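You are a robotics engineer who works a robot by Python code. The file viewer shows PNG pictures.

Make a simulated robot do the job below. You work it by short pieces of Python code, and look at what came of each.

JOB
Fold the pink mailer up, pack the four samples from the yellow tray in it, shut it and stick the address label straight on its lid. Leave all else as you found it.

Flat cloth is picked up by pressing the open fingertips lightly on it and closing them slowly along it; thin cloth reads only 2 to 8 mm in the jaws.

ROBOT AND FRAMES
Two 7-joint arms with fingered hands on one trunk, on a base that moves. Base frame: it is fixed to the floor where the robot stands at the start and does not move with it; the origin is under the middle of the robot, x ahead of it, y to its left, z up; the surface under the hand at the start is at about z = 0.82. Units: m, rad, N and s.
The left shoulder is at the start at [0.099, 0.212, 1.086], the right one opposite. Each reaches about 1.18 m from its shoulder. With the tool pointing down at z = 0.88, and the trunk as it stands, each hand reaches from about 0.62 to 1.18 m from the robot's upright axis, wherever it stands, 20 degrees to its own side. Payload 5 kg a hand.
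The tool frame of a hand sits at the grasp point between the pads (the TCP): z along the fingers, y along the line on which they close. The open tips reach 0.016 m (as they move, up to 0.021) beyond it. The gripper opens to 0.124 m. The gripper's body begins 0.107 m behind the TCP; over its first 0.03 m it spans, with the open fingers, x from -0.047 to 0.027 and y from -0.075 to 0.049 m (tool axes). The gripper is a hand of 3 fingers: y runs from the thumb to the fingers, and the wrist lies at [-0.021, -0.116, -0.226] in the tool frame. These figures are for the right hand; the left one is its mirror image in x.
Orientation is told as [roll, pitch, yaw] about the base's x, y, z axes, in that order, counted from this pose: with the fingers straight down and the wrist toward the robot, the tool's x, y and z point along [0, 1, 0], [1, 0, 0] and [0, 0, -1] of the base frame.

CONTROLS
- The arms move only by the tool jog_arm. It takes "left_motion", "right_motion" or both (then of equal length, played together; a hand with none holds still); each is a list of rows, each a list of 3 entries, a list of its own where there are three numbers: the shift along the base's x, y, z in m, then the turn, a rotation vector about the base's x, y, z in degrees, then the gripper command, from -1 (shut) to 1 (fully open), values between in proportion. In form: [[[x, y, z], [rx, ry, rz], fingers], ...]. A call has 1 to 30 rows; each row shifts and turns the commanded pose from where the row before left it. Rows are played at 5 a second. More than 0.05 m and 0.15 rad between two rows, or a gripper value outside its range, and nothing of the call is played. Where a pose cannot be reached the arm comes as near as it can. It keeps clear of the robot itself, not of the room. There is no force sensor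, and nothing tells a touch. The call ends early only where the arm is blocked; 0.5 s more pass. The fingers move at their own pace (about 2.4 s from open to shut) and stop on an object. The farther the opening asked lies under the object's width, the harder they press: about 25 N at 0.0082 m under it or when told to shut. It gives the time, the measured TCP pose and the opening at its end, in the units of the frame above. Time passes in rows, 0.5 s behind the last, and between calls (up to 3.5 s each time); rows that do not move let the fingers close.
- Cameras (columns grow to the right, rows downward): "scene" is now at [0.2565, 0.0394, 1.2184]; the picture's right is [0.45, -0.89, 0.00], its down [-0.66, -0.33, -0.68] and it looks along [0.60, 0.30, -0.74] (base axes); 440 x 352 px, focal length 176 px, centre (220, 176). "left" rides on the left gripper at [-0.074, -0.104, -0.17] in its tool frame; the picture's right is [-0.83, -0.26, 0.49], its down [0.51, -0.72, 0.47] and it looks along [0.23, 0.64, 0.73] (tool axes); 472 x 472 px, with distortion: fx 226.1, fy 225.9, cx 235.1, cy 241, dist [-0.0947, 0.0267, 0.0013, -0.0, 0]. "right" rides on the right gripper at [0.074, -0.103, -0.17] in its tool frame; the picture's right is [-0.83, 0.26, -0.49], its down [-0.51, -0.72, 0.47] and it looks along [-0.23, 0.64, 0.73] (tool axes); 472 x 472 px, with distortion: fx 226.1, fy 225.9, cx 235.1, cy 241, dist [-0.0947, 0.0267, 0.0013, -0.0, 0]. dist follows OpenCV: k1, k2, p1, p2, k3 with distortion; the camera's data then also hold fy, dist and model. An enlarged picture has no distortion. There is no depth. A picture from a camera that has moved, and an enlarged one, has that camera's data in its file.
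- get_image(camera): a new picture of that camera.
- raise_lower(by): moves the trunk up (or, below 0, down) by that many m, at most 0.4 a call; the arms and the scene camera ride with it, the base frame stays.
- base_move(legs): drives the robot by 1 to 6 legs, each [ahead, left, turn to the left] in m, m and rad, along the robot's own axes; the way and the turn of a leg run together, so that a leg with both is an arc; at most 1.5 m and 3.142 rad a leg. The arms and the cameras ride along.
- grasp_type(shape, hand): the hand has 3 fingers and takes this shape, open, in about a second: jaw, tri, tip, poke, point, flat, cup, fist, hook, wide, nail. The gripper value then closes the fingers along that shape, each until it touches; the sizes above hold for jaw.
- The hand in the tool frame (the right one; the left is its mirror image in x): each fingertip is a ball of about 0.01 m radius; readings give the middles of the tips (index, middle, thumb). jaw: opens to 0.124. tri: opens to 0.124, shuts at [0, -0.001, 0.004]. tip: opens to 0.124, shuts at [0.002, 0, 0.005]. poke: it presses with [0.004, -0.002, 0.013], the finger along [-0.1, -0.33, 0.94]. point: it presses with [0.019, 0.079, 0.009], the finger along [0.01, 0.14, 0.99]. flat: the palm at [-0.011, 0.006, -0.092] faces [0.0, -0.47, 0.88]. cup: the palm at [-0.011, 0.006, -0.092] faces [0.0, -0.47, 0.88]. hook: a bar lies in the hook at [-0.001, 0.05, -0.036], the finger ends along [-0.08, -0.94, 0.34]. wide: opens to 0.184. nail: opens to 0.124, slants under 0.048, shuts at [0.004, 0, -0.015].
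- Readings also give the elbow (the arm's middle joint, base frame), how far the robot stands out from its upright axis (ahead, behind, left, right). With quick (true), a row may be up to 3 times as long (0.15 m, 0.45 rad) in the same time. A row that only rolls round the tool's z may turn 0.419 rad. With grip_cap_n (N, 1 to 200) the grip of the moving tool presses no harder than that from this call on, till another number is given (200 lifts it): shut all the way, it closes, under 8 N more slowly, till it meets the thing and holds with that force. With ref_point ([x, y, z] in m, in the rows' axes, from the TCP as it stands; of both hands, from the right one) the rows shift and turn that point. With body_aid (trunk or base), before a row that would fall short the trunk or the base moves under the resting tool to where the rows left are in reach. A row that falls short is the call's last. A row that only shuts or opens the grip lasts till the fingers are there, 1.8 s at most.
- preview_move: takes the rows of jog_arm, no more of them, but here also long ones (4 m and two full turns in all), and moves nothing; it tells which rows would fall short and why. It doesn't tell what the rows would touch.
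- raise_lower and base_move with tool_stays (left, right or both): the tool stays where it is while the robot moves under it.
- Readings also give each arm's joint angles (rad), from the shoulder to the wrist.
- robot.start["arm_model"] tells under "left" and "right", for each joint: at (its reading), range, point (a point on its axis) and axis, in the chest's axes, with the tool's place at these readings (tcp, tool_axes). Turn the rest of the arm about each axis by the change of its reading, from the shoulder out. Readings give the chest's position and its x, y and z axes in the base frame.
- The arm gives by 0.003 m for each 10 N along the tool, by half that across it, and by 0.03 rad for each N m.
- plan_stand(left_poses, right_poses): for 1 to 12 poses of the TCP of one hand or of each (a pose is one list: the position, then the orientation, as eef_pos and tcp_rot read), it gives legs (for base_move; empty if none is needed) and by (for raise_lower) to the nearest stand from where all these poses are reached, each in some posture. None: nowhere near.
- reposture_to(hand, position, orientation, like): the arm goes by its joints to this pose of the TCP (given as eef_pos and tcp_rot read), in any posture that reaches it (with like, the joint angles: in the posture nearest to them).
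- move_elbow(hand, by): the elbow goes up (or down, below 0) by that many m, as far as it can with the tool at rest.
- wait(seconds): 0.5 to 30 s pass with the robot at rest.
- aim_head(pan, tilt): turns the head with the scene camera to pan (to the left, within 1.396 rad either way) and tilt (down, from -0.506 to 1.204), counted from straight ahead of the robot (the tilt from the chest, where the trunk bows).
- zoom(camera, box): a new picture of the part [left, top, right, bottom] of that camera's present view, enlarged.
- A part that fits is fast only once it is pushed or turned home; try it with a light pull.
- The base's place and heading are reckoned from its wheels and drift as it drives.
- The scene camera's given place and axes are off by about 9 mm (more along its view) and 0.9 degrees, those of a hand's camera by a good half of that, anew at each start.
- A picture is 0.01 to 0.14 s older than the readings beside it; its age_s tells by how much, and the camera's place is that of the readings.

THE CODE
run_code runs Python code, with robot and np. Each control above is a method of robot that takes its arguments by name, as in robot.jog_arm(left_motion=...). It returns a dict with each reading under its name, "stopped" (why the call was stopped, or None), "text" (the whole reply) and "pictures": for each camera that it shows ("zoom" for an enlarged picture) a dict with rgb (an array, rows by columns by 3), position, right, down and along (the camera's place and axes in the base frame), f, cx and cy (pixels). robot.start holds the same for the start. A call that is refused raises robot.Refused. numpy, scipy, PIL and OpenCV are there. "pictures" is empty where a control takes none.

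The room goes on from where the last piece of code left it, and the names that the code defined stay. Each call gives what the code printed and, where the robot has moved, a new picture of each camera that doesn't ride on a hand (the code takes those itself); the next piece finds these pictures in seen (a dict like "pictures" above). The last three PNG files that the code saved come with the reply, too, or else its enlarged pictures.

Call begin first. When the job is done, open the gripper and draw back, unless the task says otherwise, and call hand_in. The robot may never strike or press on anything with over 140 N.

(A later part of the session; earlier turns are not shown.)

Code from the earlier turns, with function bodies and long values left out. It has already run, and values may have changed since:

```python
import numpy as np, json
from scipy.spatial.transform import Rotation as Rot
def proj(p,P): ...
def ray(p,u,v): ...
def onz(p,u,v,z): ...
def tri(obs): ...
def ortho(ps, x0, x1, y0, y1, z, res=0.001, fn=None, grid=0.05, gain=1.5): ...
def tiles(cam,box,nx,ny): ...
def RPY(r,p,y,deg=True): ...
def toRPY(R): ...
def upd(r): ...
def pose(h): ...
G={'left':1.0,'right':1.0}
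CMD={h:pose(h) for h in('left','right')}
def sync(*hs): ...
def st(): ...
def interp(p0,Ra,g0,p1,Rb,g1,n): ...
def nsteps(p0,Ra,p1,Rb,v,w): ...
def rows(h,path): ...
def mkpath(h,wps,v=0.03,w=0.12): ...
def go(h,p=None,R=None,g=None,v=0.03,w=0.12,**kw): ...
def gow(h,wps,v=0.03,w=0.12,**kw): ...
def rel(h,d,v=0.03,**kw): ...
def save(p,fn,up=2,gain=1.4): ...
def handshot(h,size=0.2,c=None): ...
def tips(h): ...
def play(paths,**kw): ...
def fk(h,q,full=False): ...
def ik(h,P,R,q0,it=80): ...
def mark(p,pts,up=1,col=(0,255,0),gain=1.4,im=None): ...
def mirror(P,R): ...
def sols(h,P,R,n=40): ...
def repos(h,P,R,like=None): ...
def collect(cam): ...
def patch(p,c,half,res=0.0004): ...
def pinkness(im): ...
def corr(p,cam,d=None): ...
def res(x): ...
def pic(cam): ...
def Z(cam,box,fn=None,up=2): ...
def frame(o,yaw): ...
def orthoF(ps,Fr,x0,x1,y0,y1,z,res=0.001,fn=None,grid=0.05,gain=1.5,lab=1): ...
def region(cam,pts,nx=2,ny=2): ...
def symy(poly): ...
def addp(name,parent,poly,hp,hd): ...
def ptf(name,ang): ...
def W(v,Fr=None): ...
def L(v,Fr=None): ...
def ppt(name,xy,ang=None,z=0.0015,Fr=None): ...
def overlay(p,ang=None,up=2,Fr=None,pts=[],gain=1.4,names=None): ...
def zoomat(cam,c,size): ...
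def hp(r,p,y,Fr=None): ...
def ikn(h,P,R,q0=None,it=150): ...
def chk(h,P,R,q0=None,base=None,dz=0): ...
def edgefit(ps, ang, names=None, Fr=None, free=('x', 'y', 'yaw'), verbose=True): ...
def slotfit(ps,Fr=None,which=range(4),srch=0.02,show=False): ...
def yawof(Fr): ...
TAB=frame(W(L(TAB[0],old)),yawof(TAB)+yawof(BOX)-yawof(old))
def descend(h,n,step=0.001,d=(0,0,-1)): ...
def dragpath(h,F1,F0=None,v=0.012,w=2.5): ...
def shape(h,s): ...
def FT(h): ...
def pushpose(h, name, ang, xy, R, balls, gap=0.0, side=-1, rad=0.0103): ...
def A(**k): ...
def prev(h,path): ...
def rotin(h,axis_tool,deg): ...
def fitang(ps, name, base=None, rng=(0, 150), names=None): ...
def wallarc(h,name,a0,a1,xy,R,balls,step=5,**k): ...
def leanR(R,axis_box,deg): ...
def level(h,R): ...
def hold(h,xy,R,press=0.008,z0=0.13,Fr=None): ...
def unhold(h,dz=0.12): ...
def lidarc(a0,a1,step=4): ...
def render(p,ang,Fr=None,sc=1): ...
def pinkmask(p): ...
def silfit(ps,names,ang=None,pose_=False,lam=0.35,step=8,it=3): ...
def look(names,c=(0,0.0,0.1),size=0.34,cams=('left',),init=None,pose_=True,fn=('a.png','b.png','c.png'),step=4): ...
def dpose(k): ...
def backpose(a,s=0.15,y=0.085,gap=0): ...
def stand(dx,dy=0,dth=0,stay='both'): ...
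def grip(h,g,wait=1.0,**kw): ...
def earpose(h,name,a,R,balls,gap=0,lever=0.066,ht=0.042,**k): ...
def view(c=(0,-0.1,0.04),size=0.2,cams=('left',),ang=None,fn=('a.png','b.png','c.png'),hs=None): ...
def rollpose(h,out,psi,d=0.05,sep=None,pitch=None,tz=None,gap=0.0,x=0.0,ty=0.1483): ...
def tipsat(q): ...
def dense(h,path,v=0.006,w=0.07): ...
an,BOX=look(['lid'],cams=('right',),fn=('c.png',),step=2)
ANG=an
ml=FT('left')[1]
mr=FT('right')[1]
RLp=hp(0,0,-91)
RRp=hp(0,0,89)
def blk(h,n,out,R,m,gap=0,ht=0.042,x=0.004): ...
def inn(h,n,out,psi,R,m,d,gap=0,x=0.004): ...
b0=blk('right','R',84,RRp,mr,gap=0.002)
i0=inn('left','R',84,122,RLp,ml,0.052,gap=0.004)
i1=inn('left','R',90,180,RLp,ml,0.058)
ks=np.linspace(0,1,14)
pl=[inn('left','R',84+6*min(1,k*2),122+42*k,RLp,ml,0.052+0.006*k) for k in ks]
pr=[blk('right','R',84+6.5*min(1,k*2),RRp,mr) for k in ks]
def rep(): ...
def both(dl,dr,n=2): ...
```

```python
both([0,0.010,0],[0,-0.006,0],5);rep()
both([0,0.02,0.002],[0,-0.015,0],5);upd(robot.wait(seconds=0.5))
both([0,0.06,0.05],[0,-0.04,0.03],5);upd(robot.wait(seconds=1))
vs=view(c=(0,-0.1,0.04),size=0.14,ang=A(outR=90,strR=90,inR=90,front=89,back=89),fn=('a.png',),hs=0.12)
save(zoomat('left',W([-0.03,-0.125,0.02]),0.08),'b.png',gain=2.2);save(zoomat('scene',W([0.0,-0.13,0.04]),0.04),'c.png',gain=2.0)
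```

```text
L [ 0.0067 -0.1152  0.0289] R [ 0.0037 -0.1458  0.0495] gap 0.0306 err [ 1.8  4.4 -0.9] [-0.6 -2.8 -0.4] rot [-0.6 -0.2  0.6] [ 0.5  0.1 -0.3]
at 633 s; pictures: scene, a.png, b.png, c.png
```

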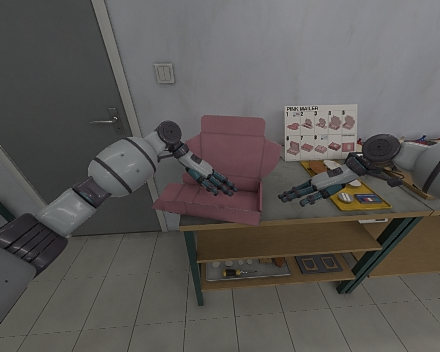

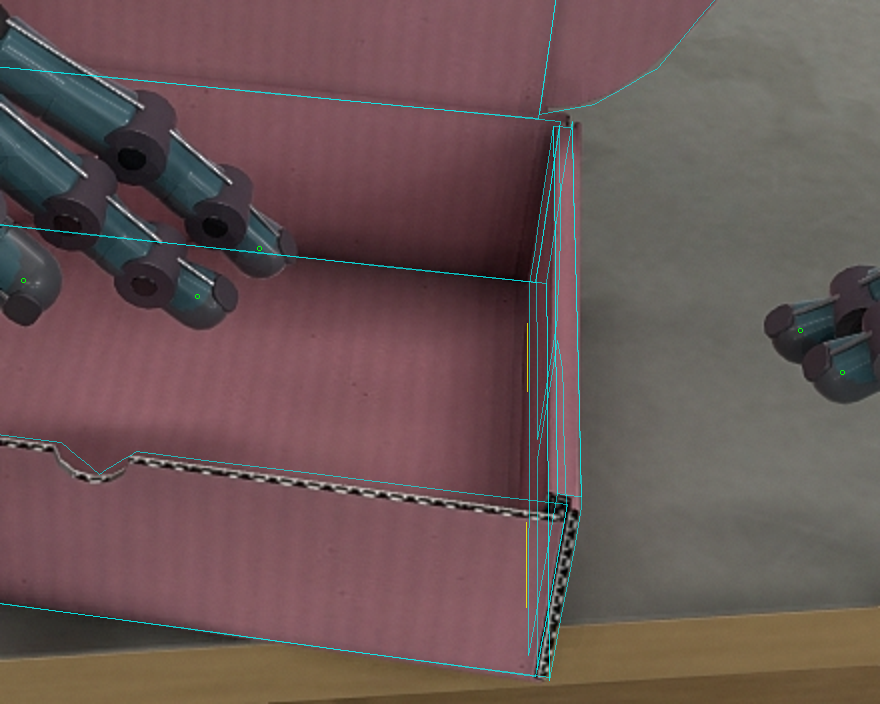

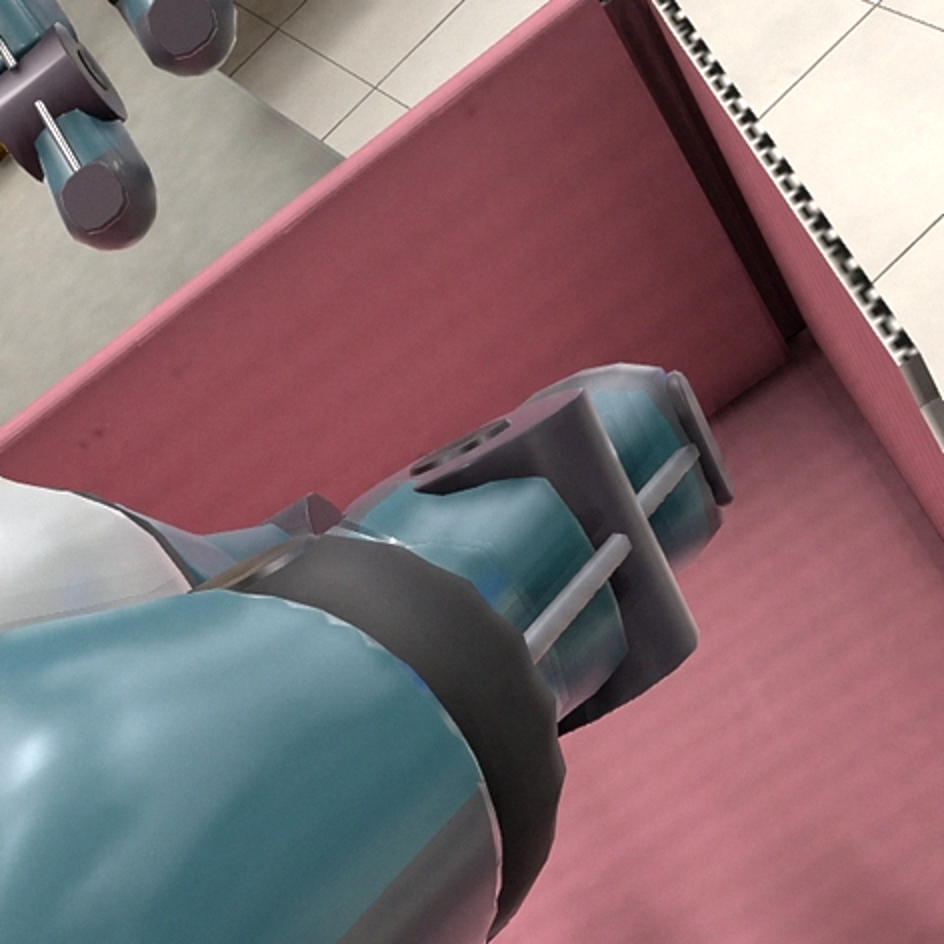

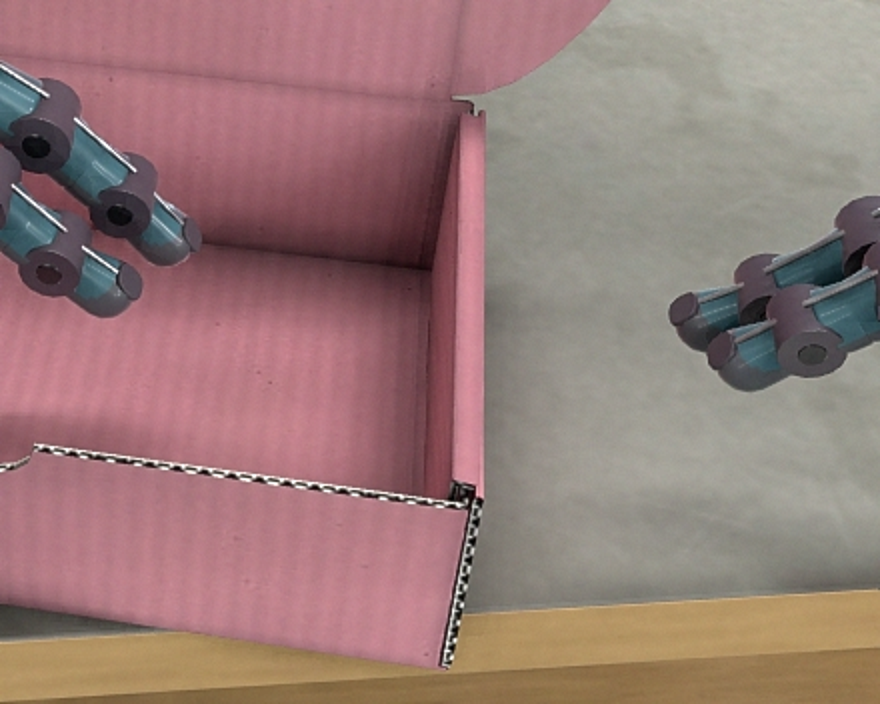

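```python
ANG.update(outR=90,strR=90,inR=90,feR=90,beR=90,front=87,back=86)
go('left',W([-0.01,0.10,0.12]),hp(0,0,-90));shape('left','tip');go('left',W([0.0,0.07,0.10]),hp(0,-10,-65));upd(robot.wait(seconds=0.5))
shape('right','jaw')
save(zoomat('left',W([0.0,-0.128,0.01]),0.1),'a.png',gain=2.4)
an,BOX=look(['lid','back','dustL'],cams=('left','right'),fn=('b.png',),step=2);ANG=an
```

```text
{'lid': -2.8, 'back': 87.0, 'dustL': 38.0} (array([0.5963, 0.6706, 0.8205]), np.float64(-18.87))
at 640 s; pictures: scene, a.png, b.png
```

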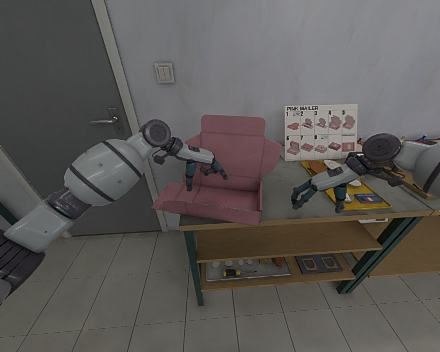

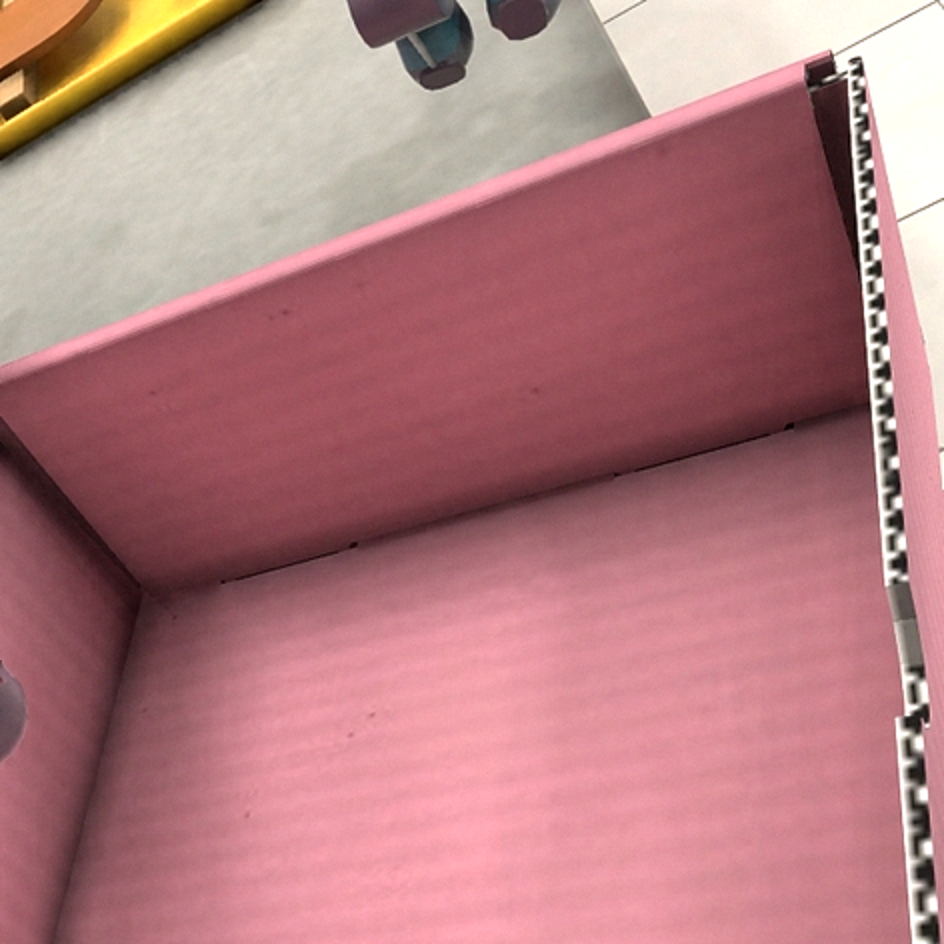

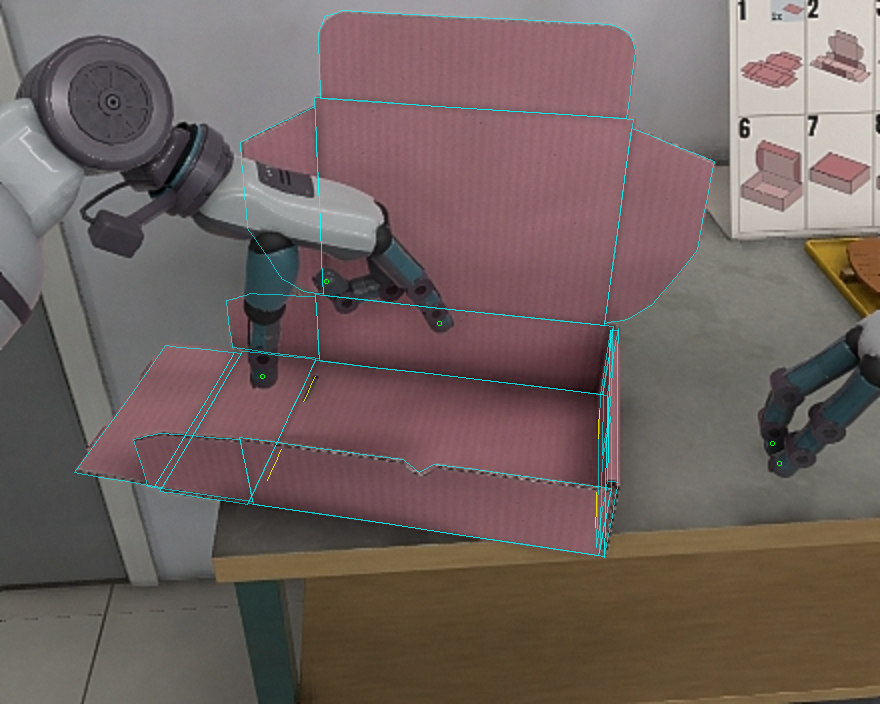

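```python
go('left',W([-0.06,0.22,0.17]),hp(0,-10,-30))
grip('right',0.35,0.8)
RHr=hp(0,0,88)
hold('right',(-0.005,-0.045),RHr,press=0.010,z0=0.14);st();print([L(t) for t in tips('right')])
idx=FT('left')[0];RD=hp(0,-10,-10)
def dpose(k): return (pushpose('left','dustL',A(dustL=38-38*k,lid=-3-22*k),(0.255,0.176),RD,idx,side=1),RD,1)
Pd=pushpose('left','dustL',A(),(0.255,0.176),RD,idx,side=1,gap=0.010)
arc=[dpose(k) for k in np.linspace(0,1,14)]
path=mkpath('left',[(Pd+BOX[1]@[-0.04,0.0,0.01],RD)]);t=prev('left',path+arc);print(t)
if t.startswith('every'):
    play({'left':path});go('left',Pd,v=0.012);play({'left':arc});upd(robot.wait(seconds=0.5));st()
    an,Fb=look(['back','lid','dustL'],cams=('left',),init=A(dustL=15,lid=-28),pose_=False,fn=('a.png','b.png'))
```

```text
left [0.611  0.8998 0.9896] [  0.1 -10.4 -49. ] w 0.1104 tip err mm [ 0.4  1.6 -0.9] deg [-0.2 -0.3 -0.1]
right [0.5764 0.6316 0.839 ] [-0.3 -0.3 68.8] w 0.084 jaw err mm [-0.6  1.9 11.3] deg [-0.9  0.  -0.3]
[array([-0.0117,  0.0081,  0.0141]), array([0.0117, 0.0065, 0.0148]), array([-0.0078, -0.0972,  0.0137])]
every row is in reach
left [0.7126 0.8338 0.9702] [ -0.1 -10.1 -28.7] w 0.1094 tip err mm [-0.   3.2 -1. ] deg [-0.2 -0.1  0.1]
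right [0.5755 0.6312 0.837 ] [-0.2 -0.3 68.9] w 0.0814 jaw err mm [-1.5  1.5  9.3] deg [-0.9  0.1 -0.2]
{'back': 87.0, 'lid': -9.5, 'dustL': -16.5}
at 661 s; pictures: scene, a.png, b.png
```

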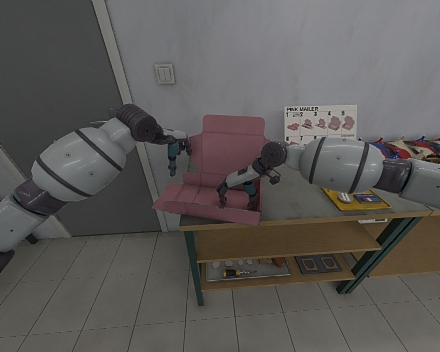

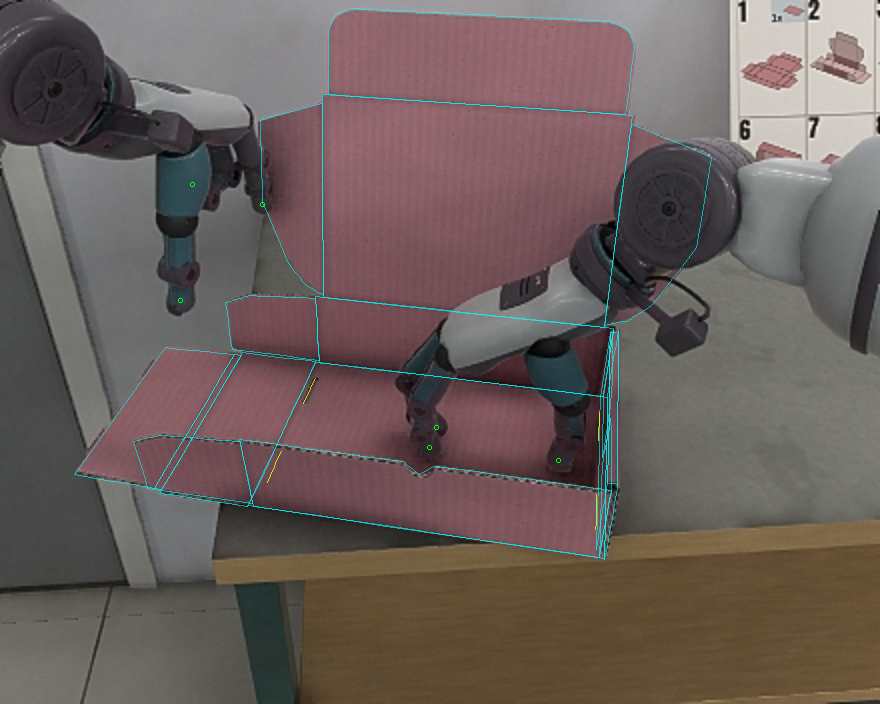

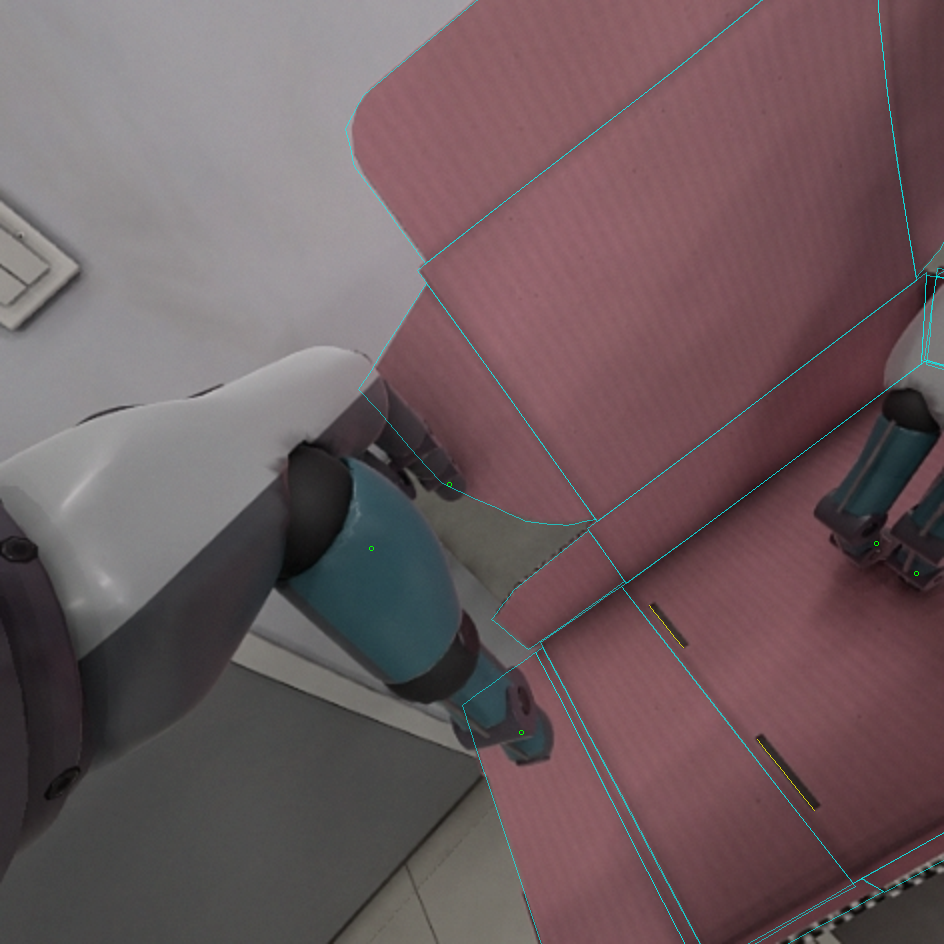

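```python
play({'left':arc[::-1][:9]});go('left',W([-0.04,0.36,0.16]),hp(0,0,-70));shape('left','flat');upd(robot.wait(seconds=1.5))
an,BOX=look(['lid','dustL'],cams=('left',),init=A(dustL=5,lid=-5),fn=('a.png','b.png'),step=2);ANG=an
bl=FT('left')[:2];print(FT('left'))
RE=hp(0,0,-88)
arcf=[earpose('left','feL',a,RE,bl,lever=0.068-0.012*min(1,a/90)) for a in np.linspace(0,119,16)]
e0=earpose('left','feL',0,RE,bl,gap=0.015,lever=0.068)
pathf=mkpath('left',[(e0[0]+[0,0,0.1],RE),e0]);print(prev('left',pathf+arcf))
RE2=hp(0,0,-98)
e1=earpose('left','beL',0,RE2,bl[0],gap=0.012,lever=0.068)
print(prev('left',[(e1[0]+BOX[1]@[0,0.06,0.05],RE2,1),e1]))
```

```text
{'lid': -5.0, 'dustL': -2.0} (array([0.5963, 0.6706, 0.8205]), np.float64(-19.47))
[[-0.0157  0.1193 -0.0297]
 [ 0.0154  0.1305 -0.0232]
 [-0.0529  0.0687 -0.0579]]
every row is in reach
left hand would fall short: row 1, 2, 3 (row 1: the arm is stretched; short by 0.089 m and 0.209 rad; no clear posture reaches the last pose from here; it does with the base 0.1 m ahead and 0.0 to the left and the trunk moved by -0.3; with body_aid the robot looks for a place from which the rows are in reach)
left fingertips at the last pose, as now bent (base frame): [[0.775, 0.822, 0.862], [0.797, 0.797, 0.855], [0.765, 0.883, 0.89]]
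at 670 s; pictures: scene, a.png, b.png
```

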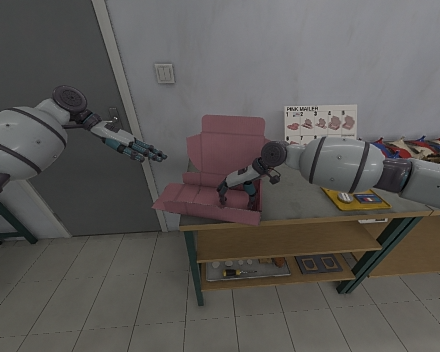

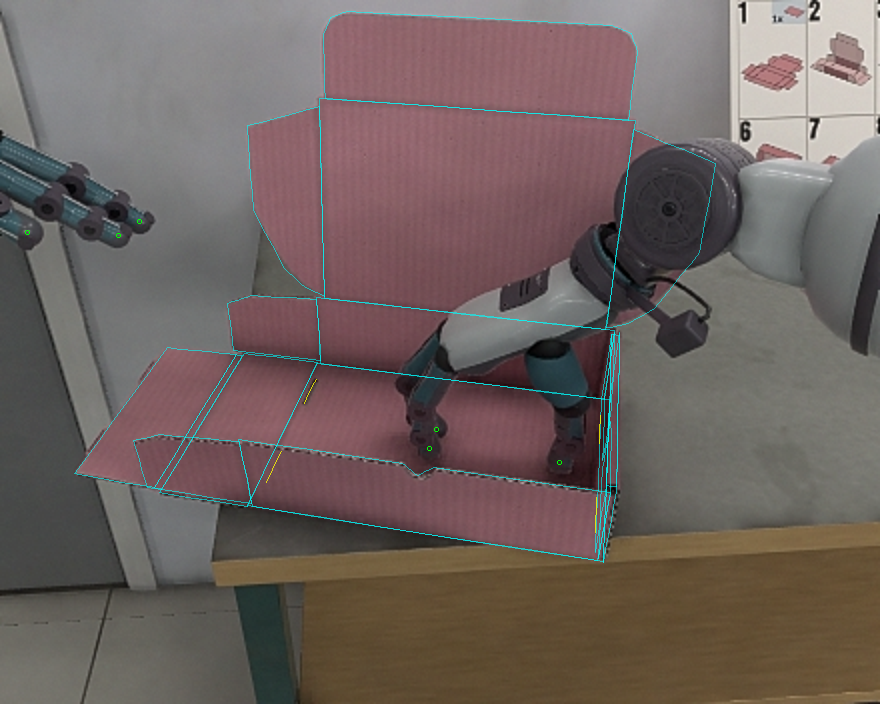

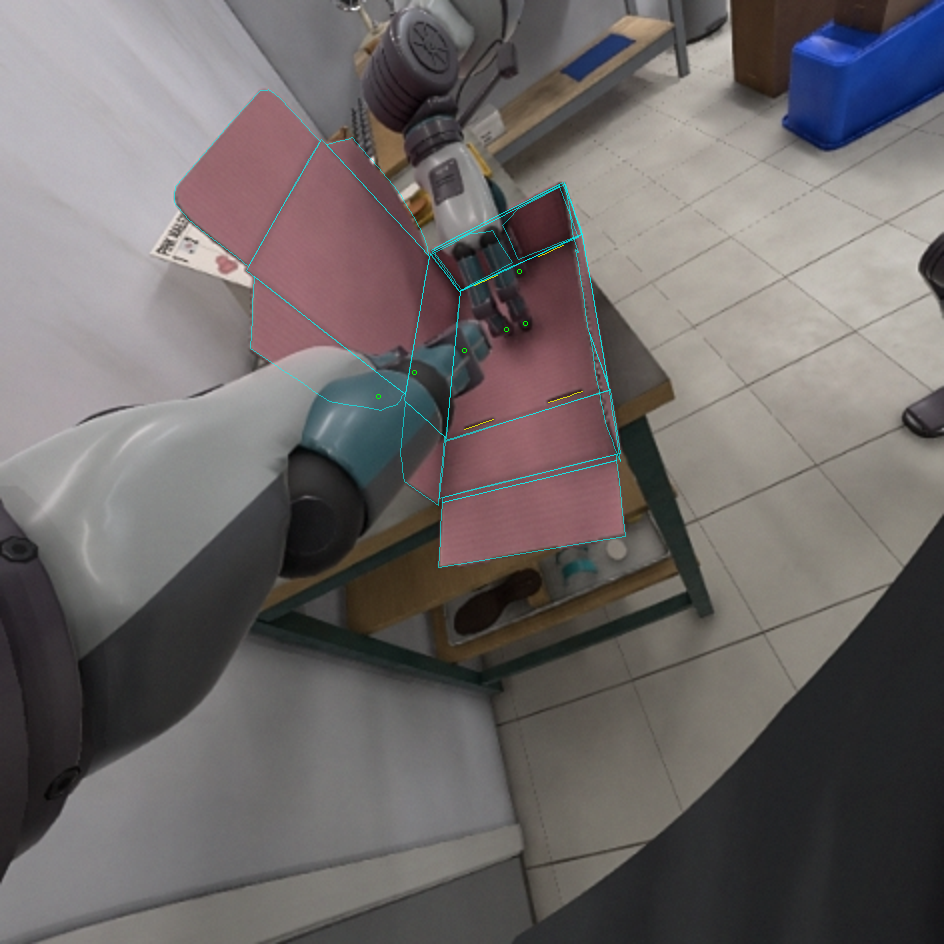

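```python
def movebox(B2,h='right',y=-0.04,gopen=-0.1):
    global BOX
    Rg=hp(0,0,0);Pg=W([-0.094,y,0.052])
    path=mkpath(h,[(Pg+[0,0,0.09],Rg,gopen),(Pg,Rg)],v=0.025)
    t=prev(h,path+[(W(L(Pg),B2),hp(0,0,0,B2),-1)])
    if not t.startswith('every'): print(t);return False
    gow(h,[(Pg+[0,0,0.09],Rg,gopen)]);upd(robot.wait(seconds=0.5));go(h,Pg,v=0.02)
    grip(h,-1,0.5,grip_cap_n=15)
    play({h:dragpath(h,B2)});BOX=B2
    grip(h,-0.2,0.5,grip_cap_n=200);rel(h,[0,0,0.09]);return True
unhold('right',0.13);go('left',W([-0.1,0.45,0.18]),hp(0,0,-60))
B2=frame(W([0.135,-0.155,0],TAB),yawof(TAB)+9)
print(movebox(B2))
go('right',W([-0.02,-0.05,0.15]),hp(0,0,88),0.35)
an,BOX=look(['lid','back'],cams=('left','right'),fn=('a.png','b.png'),step=2);ANG=an;print(L(BOX[0],TAB))
```

```text
True
{'lid': -1.0, 'back': 85.0} (array([0.6323, 0.6791, 0.8205]), np.float64(-0.07))
[ 0.1387 -0.1656  0.    ]
at 691 s; pictures: scene, a.png, b.png
```

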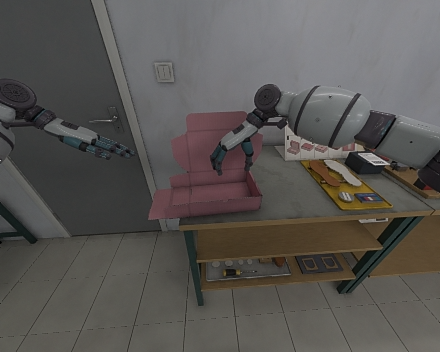

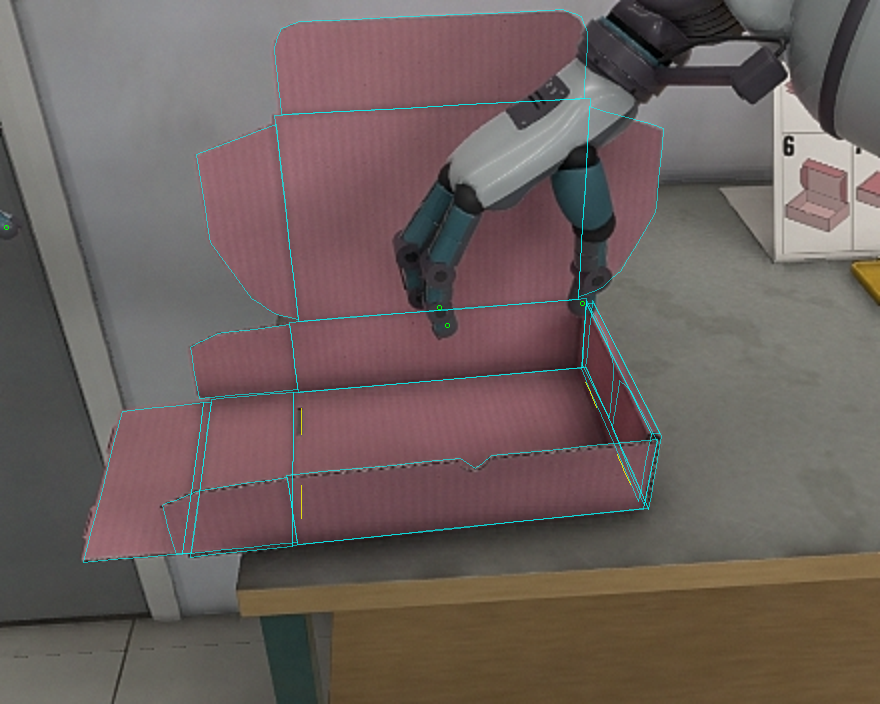

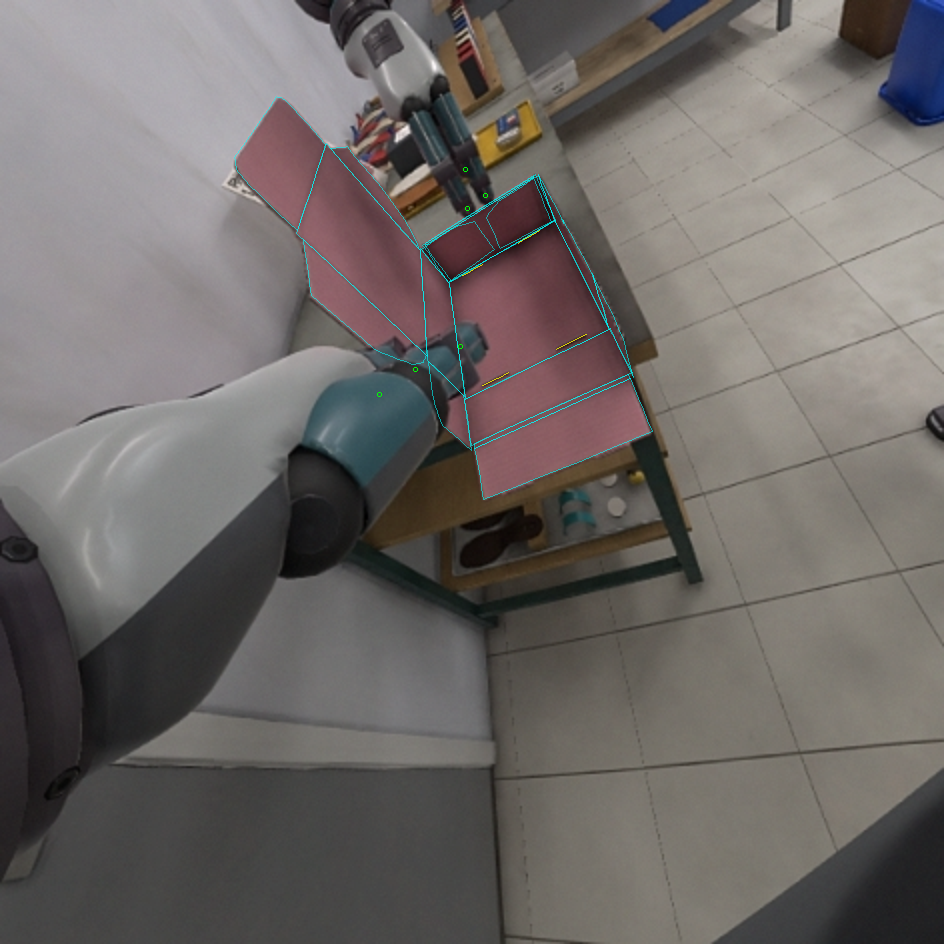

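```python
ANG.update(back=86,lid=-2)
def earpaths():
    global arcf,pathf,arcb,pathb
    RE=hp(0,0,-88)
    arcf=[earpose('left','feL',a,RE,bl,lever=0.068-0.012*min(1,a/90)) for a in np.linspace(0,119,16)]
    e0=earpose('left','feL',0,RE,bl,gap=0.015,lever=0.068)
    pathf=[(e0[0]+[0,0,0.1],RE),e0]
    RE2=hp(0,0,-97)
    e1=earpose('left','beL',0,RE2,bl[0],gap=0.012,lever=0.068)
    arcb=[earpose('left','beL',a,hp(0,0,-97+7*min(1,a/90)),bl,lever=0.060-0.004*min(1,a/90),back=87) for a in np.linspace(0,121,17)]
    pathb=[(e1[0]+BOX[1]@[0,0.06,0.05],RE2),(e1[0]+BOX[1]@[0,0.06,0.0],RE2),e1[:2]]
earpaths()
t=prev('left',mkpath('left',pathb)+arcb);print(t)
if not t.startswith('every'):
    stand(0.07);an,BOX=look(['lid'],cams=('left','right'),fn=(),step=2);earpaths();t=prev('left',mkpath('left',pathb)+arcb);print(t)
t2=prev('left',mkpath('left',pathf)+arcf);print(t2)
if t.startswith('every') and t2.startswith('every'):
    hold('right',(-0.005,-0.045),hp(0,0,88),press=0.009,z0=0.14)
    gow('left',pathf);gow('left',[arcf[0]],v=0.008);play({'left':arcf[1:]});upd(robot.wait(seconds=0.5))
    rel('left',BOX[1]@[0,0.12,0.0],v=0.015);rel('left',BOX[1]@[0,0.02,0.05]);ANG['feL']=85
    gow('left',pathb);gow('left',[arcb[0]],v=0.008);play({'left':arcb[1:]});upd(robot.wait(seconds=0.5))
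    rel('left',BOX[1]@[0,0.11,0.0],v=0.015);ANG['beL']=85;st()
    vs=view(c=(0,0.1,0.04),cams=('right',),hs=0.15)
    print(fitang(vs,'beL',rng=(40,120)),fitang(vs,'feL',rng=(40,120)))
```

```text
every row is in reach
every row is in reach
left [0.6672 1.0398 0.8395] [  0.1   0.1 -90.1] w 0.0 flat err mm [ 0.7  1.  -1.2] deg [ 0.1 -0.1 -0.1]
right [0.6263 0.637  0.8386] [-0.2 -0.3 87.8] w 0.0846 jaw err mm [-1.   2.8  9.1] deg [-0.4 -0.2 -0.2]
[(43.2, 81.0), (41.3, 80.0), (41.2, 82.0), (38.8, 83.0)] [(46.3, 80.0), (45.8, 79.0), (44.1, 81.0), (41.9, 82.0)]
at 717 s; pictures: scene, a.png, b.png
```

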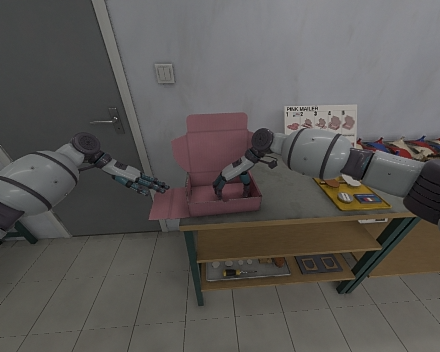

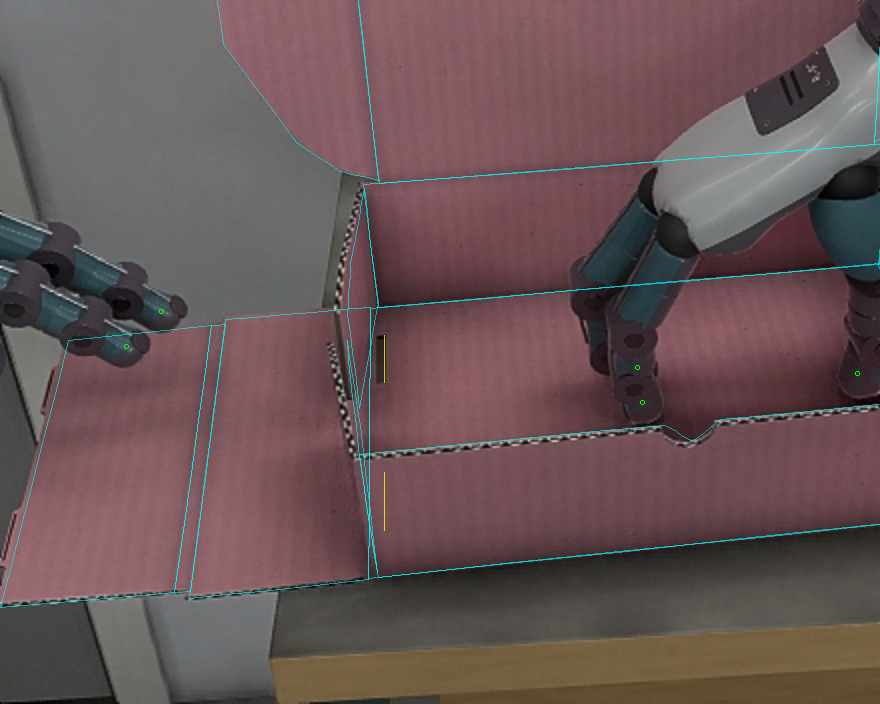

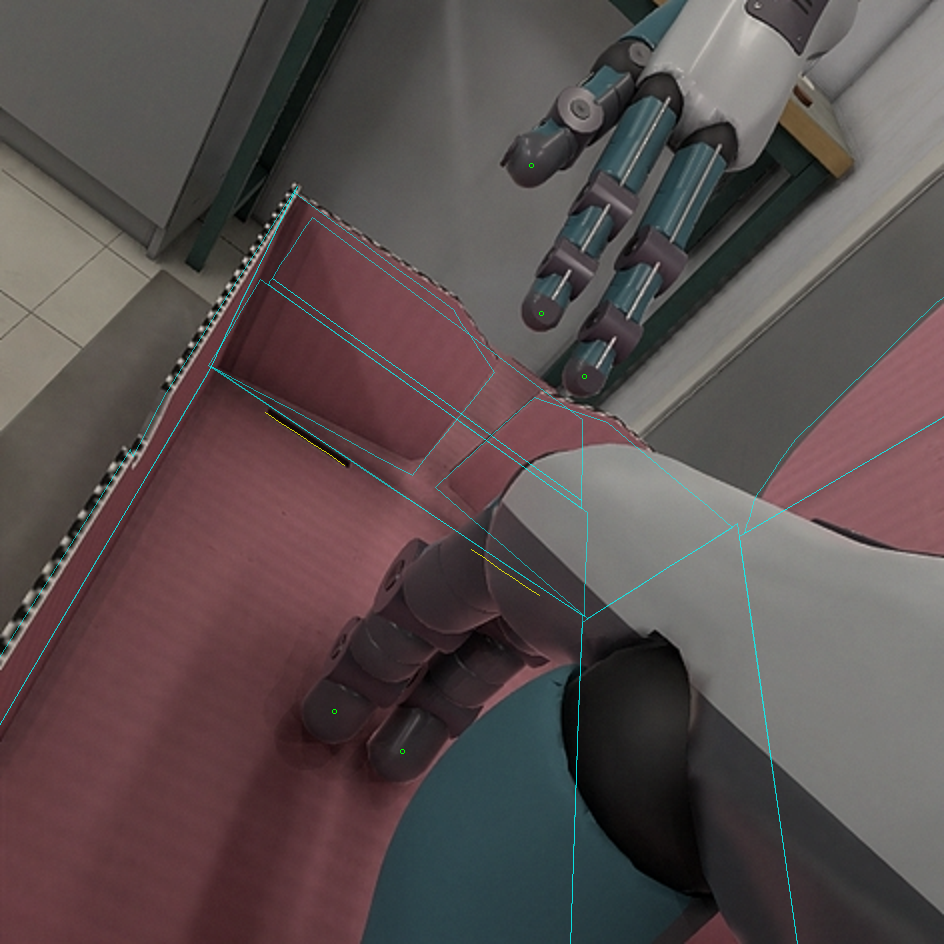

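```python
BOX=frame(W([0,0.0015,0]),yawof(BOX))
RE=hp(0,0,-90)
arcb=[earpose('left','beL',a,RE,bl,lever=0.056,back=87) for a in np.linspace(72,128,10)]
gow('left',[arcb[0]],v=0.012);play({'left':arcb[1:]});upd(robot.wait(seconds=0.5))
rel('left',BOX[1]@[0,0.08,0.0],v=0.015)
RE=hp(0,0,-94)
arcf=[earpose('left','feL',a,RE,bl,lever=0.056) for a in np.linspace(72,127,10)]
gow('left',[(arcf[0][0]+BOX[1]@[0,0.02,0],RE)]);gow('left',[arcf[0]],v=0.012);play({'left':arcf[1:]});upd(robot.wait(seconds=0.5))
rel('left',BOX[1]@[0,0.12,0.0],v=0.015);upd(robot.wait(seconds=0.5))
vs=view(c=(0,0.1,0.04),size=0.15,cams=('right',),hs=0.15,ang=A(feL=88,beL=88))
print(fitang(vs,'beL',rng=(40,120)),fitang(vs,'feL',rng=(40,120)))
```

```text
[(49.0, 91.0), (48.6, 89.0), (47.7, 90.0), (42.6, 88.0)] [(46.7, 90.0), (45.8, 88.0), (45.5, 89.0), (44.1, 87.0)]
at 731 s; pictures: scene, a.png, b.png
```

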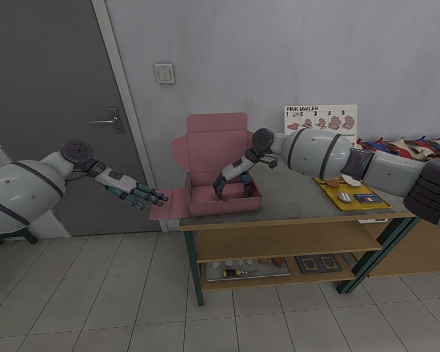

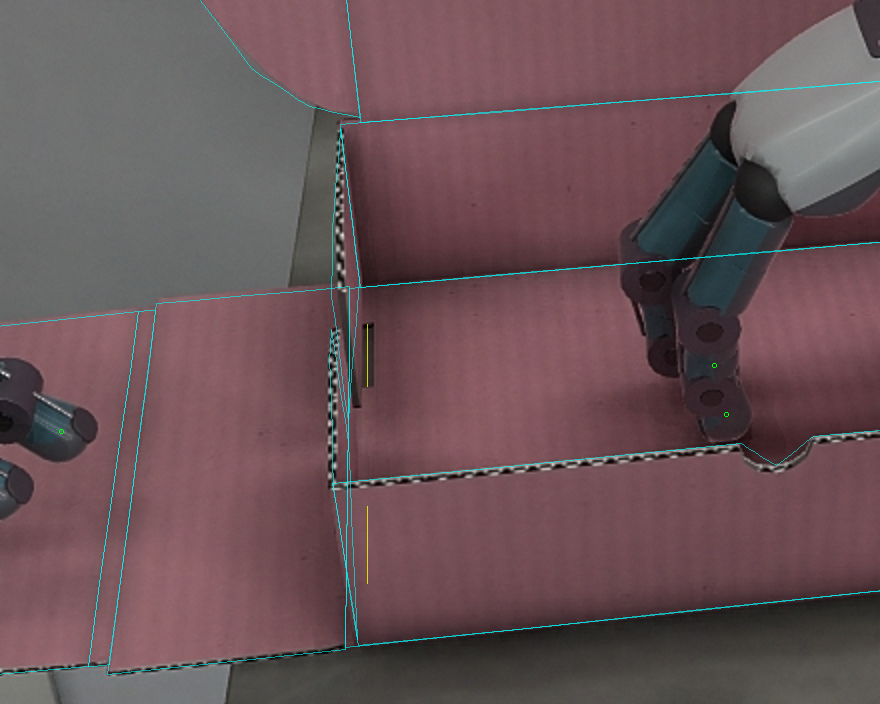

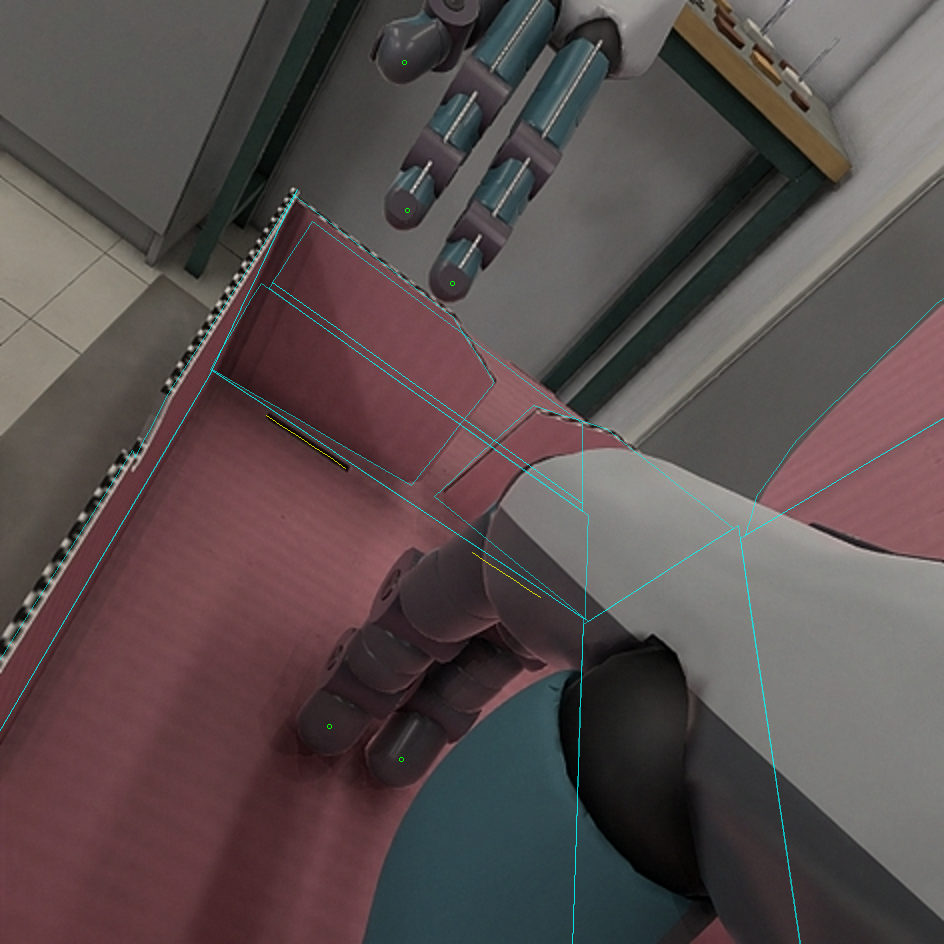

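```python
ANG.update(feL=90,beL=90)
R1=hp(0,0,-88);ml=FT('left')[1]
Pu=W([0.008,0.215,-0.075])-R1@ml
print([L(Pu+R1@t,TAB) for t in FT('left')])
pre=Pu+BOX[1]@[0,0.11,0]
arc=[(pushpose('left','outL',A(outL=a),(0.008,0.213-0.016*np.clip((a-15)/45,0,1)),R1,ml),R1,1) for a in np.linspace(0,86,19)]
path=mkpath('left',[(pre+[0,0,0.12],R1),(pre,R1),(Pu,R1)],v=0.02)
t=prev('left',path+arc);print(t)
if t.startswith('every'):
    play({'left':path});gow('left',[arc[0]],v=0.007);play({'left':arc[1:10]});upd(robot.wait(seconds=0.5));st()
    view(c=(0,0.1,0.04),ang=A(outL=43),fn=('a.png',),cams=())
    play({'left':arc[10:]});upd(robot.wait(seconds=0.5));st()
    vs=view(c=(0,0.1,0.06),ang=A(outL=85),fn=('b.png','c.png'),cams=('right',))
```

```text
[array([ 0.1001,  0.0609, -0.0685]), array([ 0.1331,  0.051 , -0.075 ]), array([ 0.0616,  0.1048, -0.0408])]
every row is in reach
left [0.6212 1.0045 0.8344] [  0.1  -0.1 -88.1] w 0.119 flat err mm [ 0.1  0.1 -0.5] deg [-0.1 -0.1  0. ]
right [0.6255 0.6353 0.8381] [-0.1 -0.4 87.8] w 0.0814 jaw err mm [-1.8  1.1  8.6] deg [-0.4 -0.  -0.1]
left [0.6216 0.9639 0.8581] [  0.1   0.  -88.1] w 0.119 flat err mm [0.5 0.2 0.5] deg [ 0.  -0.1 -0.1]
right [0.6255 0.6353 0.8381] [-0.1 -0.4 87.8] w 0.0814 jaw err mm [-1.8  1.1  8.6] deg [-0.4 -0.  -0.1]
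at 743 s; pictures: scene, a.png, b.png, c.png
```

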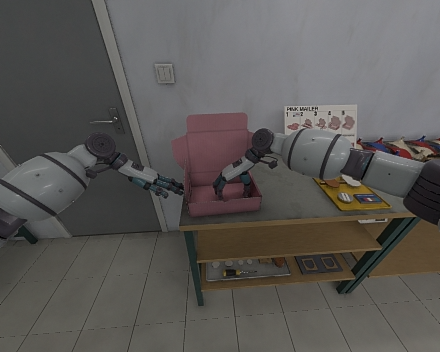

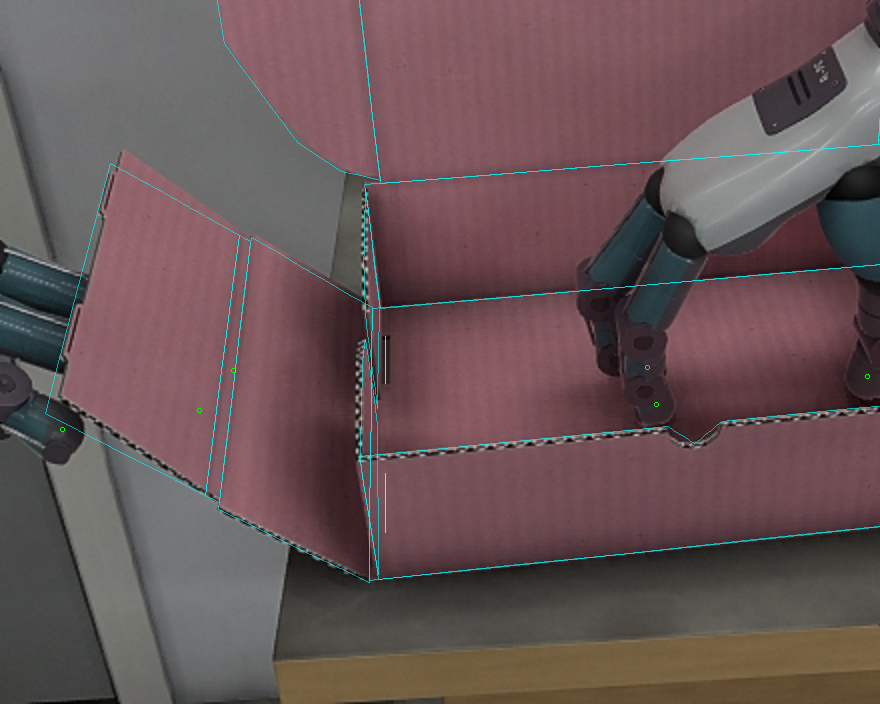

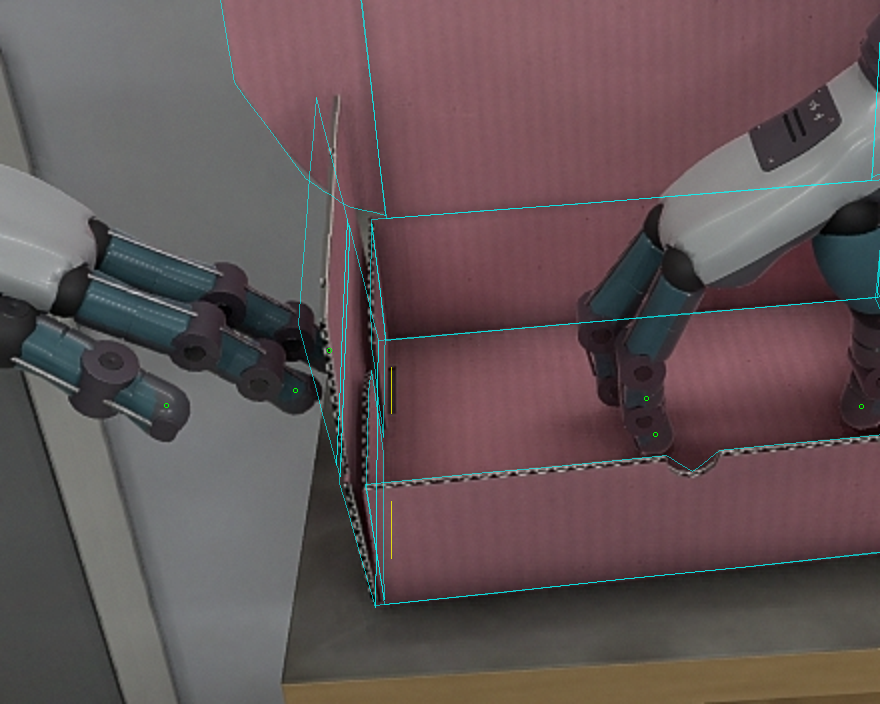

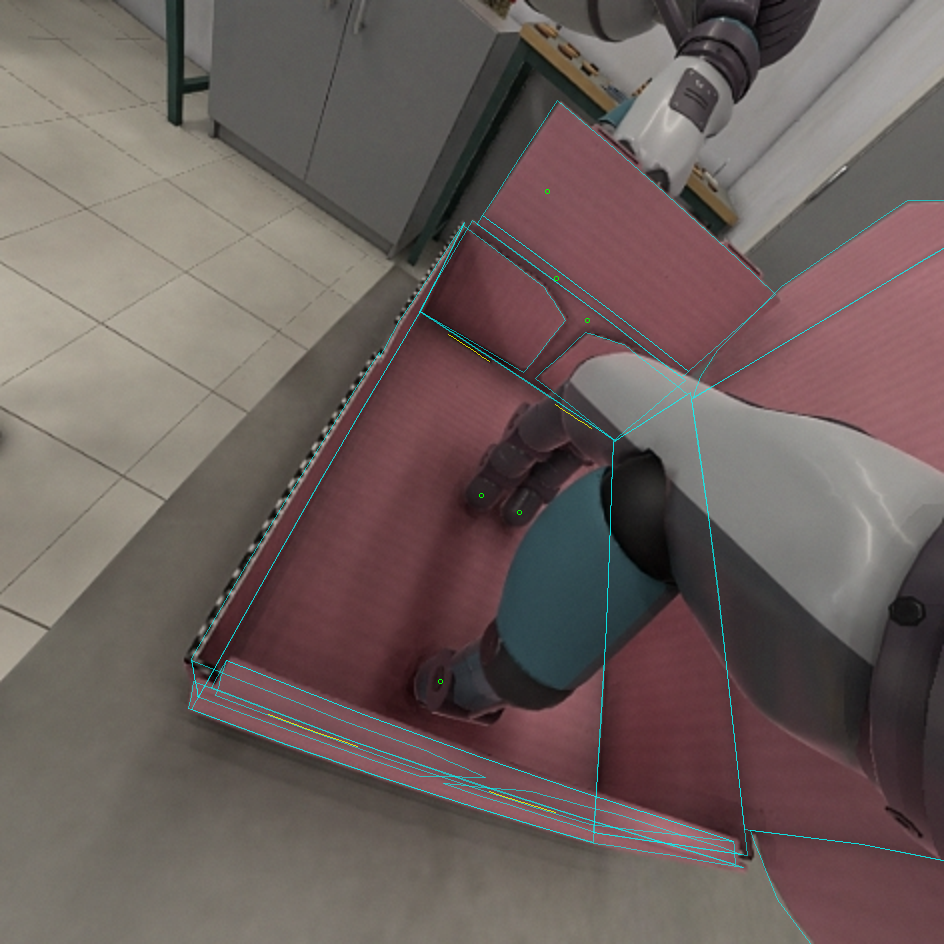

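```python
rel('left',BOX[1]@[0,0.15,0.03],v=0.015);shape('left','jaw');grip('left',0.0,1.0)
ANG.update(outL=60)
pa=[rollpose('left',o,p,sep=0.08,pitch=-35) for o,p in zip(np.linspace(56,90,9),np.linspace(0,30,9))]
pb=[rollpose('left',90,p,sep=0.08,pitch=-35) for p in np.linspace(30,90,11)][1:]
pc=[rollpose('left',90,p,tz=0.0455-0.012*(p-90)/90,ty=0.1478) for p in (100,110,120,130,138,146,154,161,166)]
s0=rollpose('left',54,0,sep=0.08,pitch=-35,gap=0.015)
path=mkpath('left',[(s0[0]+BOX[1]@[0,0.04,0.02],s0[1],s0[2]),s0])
t=prev('left',path+pa+pb+pc);print(t)
if t.startswith('every'):
    play({'left':path});gow('left',[pa[0]],v=0.008);play({'left':pa[1:]});play({'left':pb});upd(robot.wait(seconds=0.5));st()
    view(c=(0,0.1,0.06),size=0.16,ang=A(outL=90,strL=45,inL=45),fn=('a.png','b.png'),cams=('right',))
```

```text
every row is in reach
left [0.6327 0.7982 0.8918] [  0.4 -35.  -90.1] w 0.0597 jaw err mm [ 0.2  1.1 -1.4] deg [ 0.  -0.3  0.2]
right [0.6254 0.6354 0.838 ] [-0.1 -0.4 87.8] w 0.0815 jaw err mm [-1.9  1.2  8.5] deg [-0.4 -0.  -0.1]
at 758 s; pictures: scene, a.png, b.png
```

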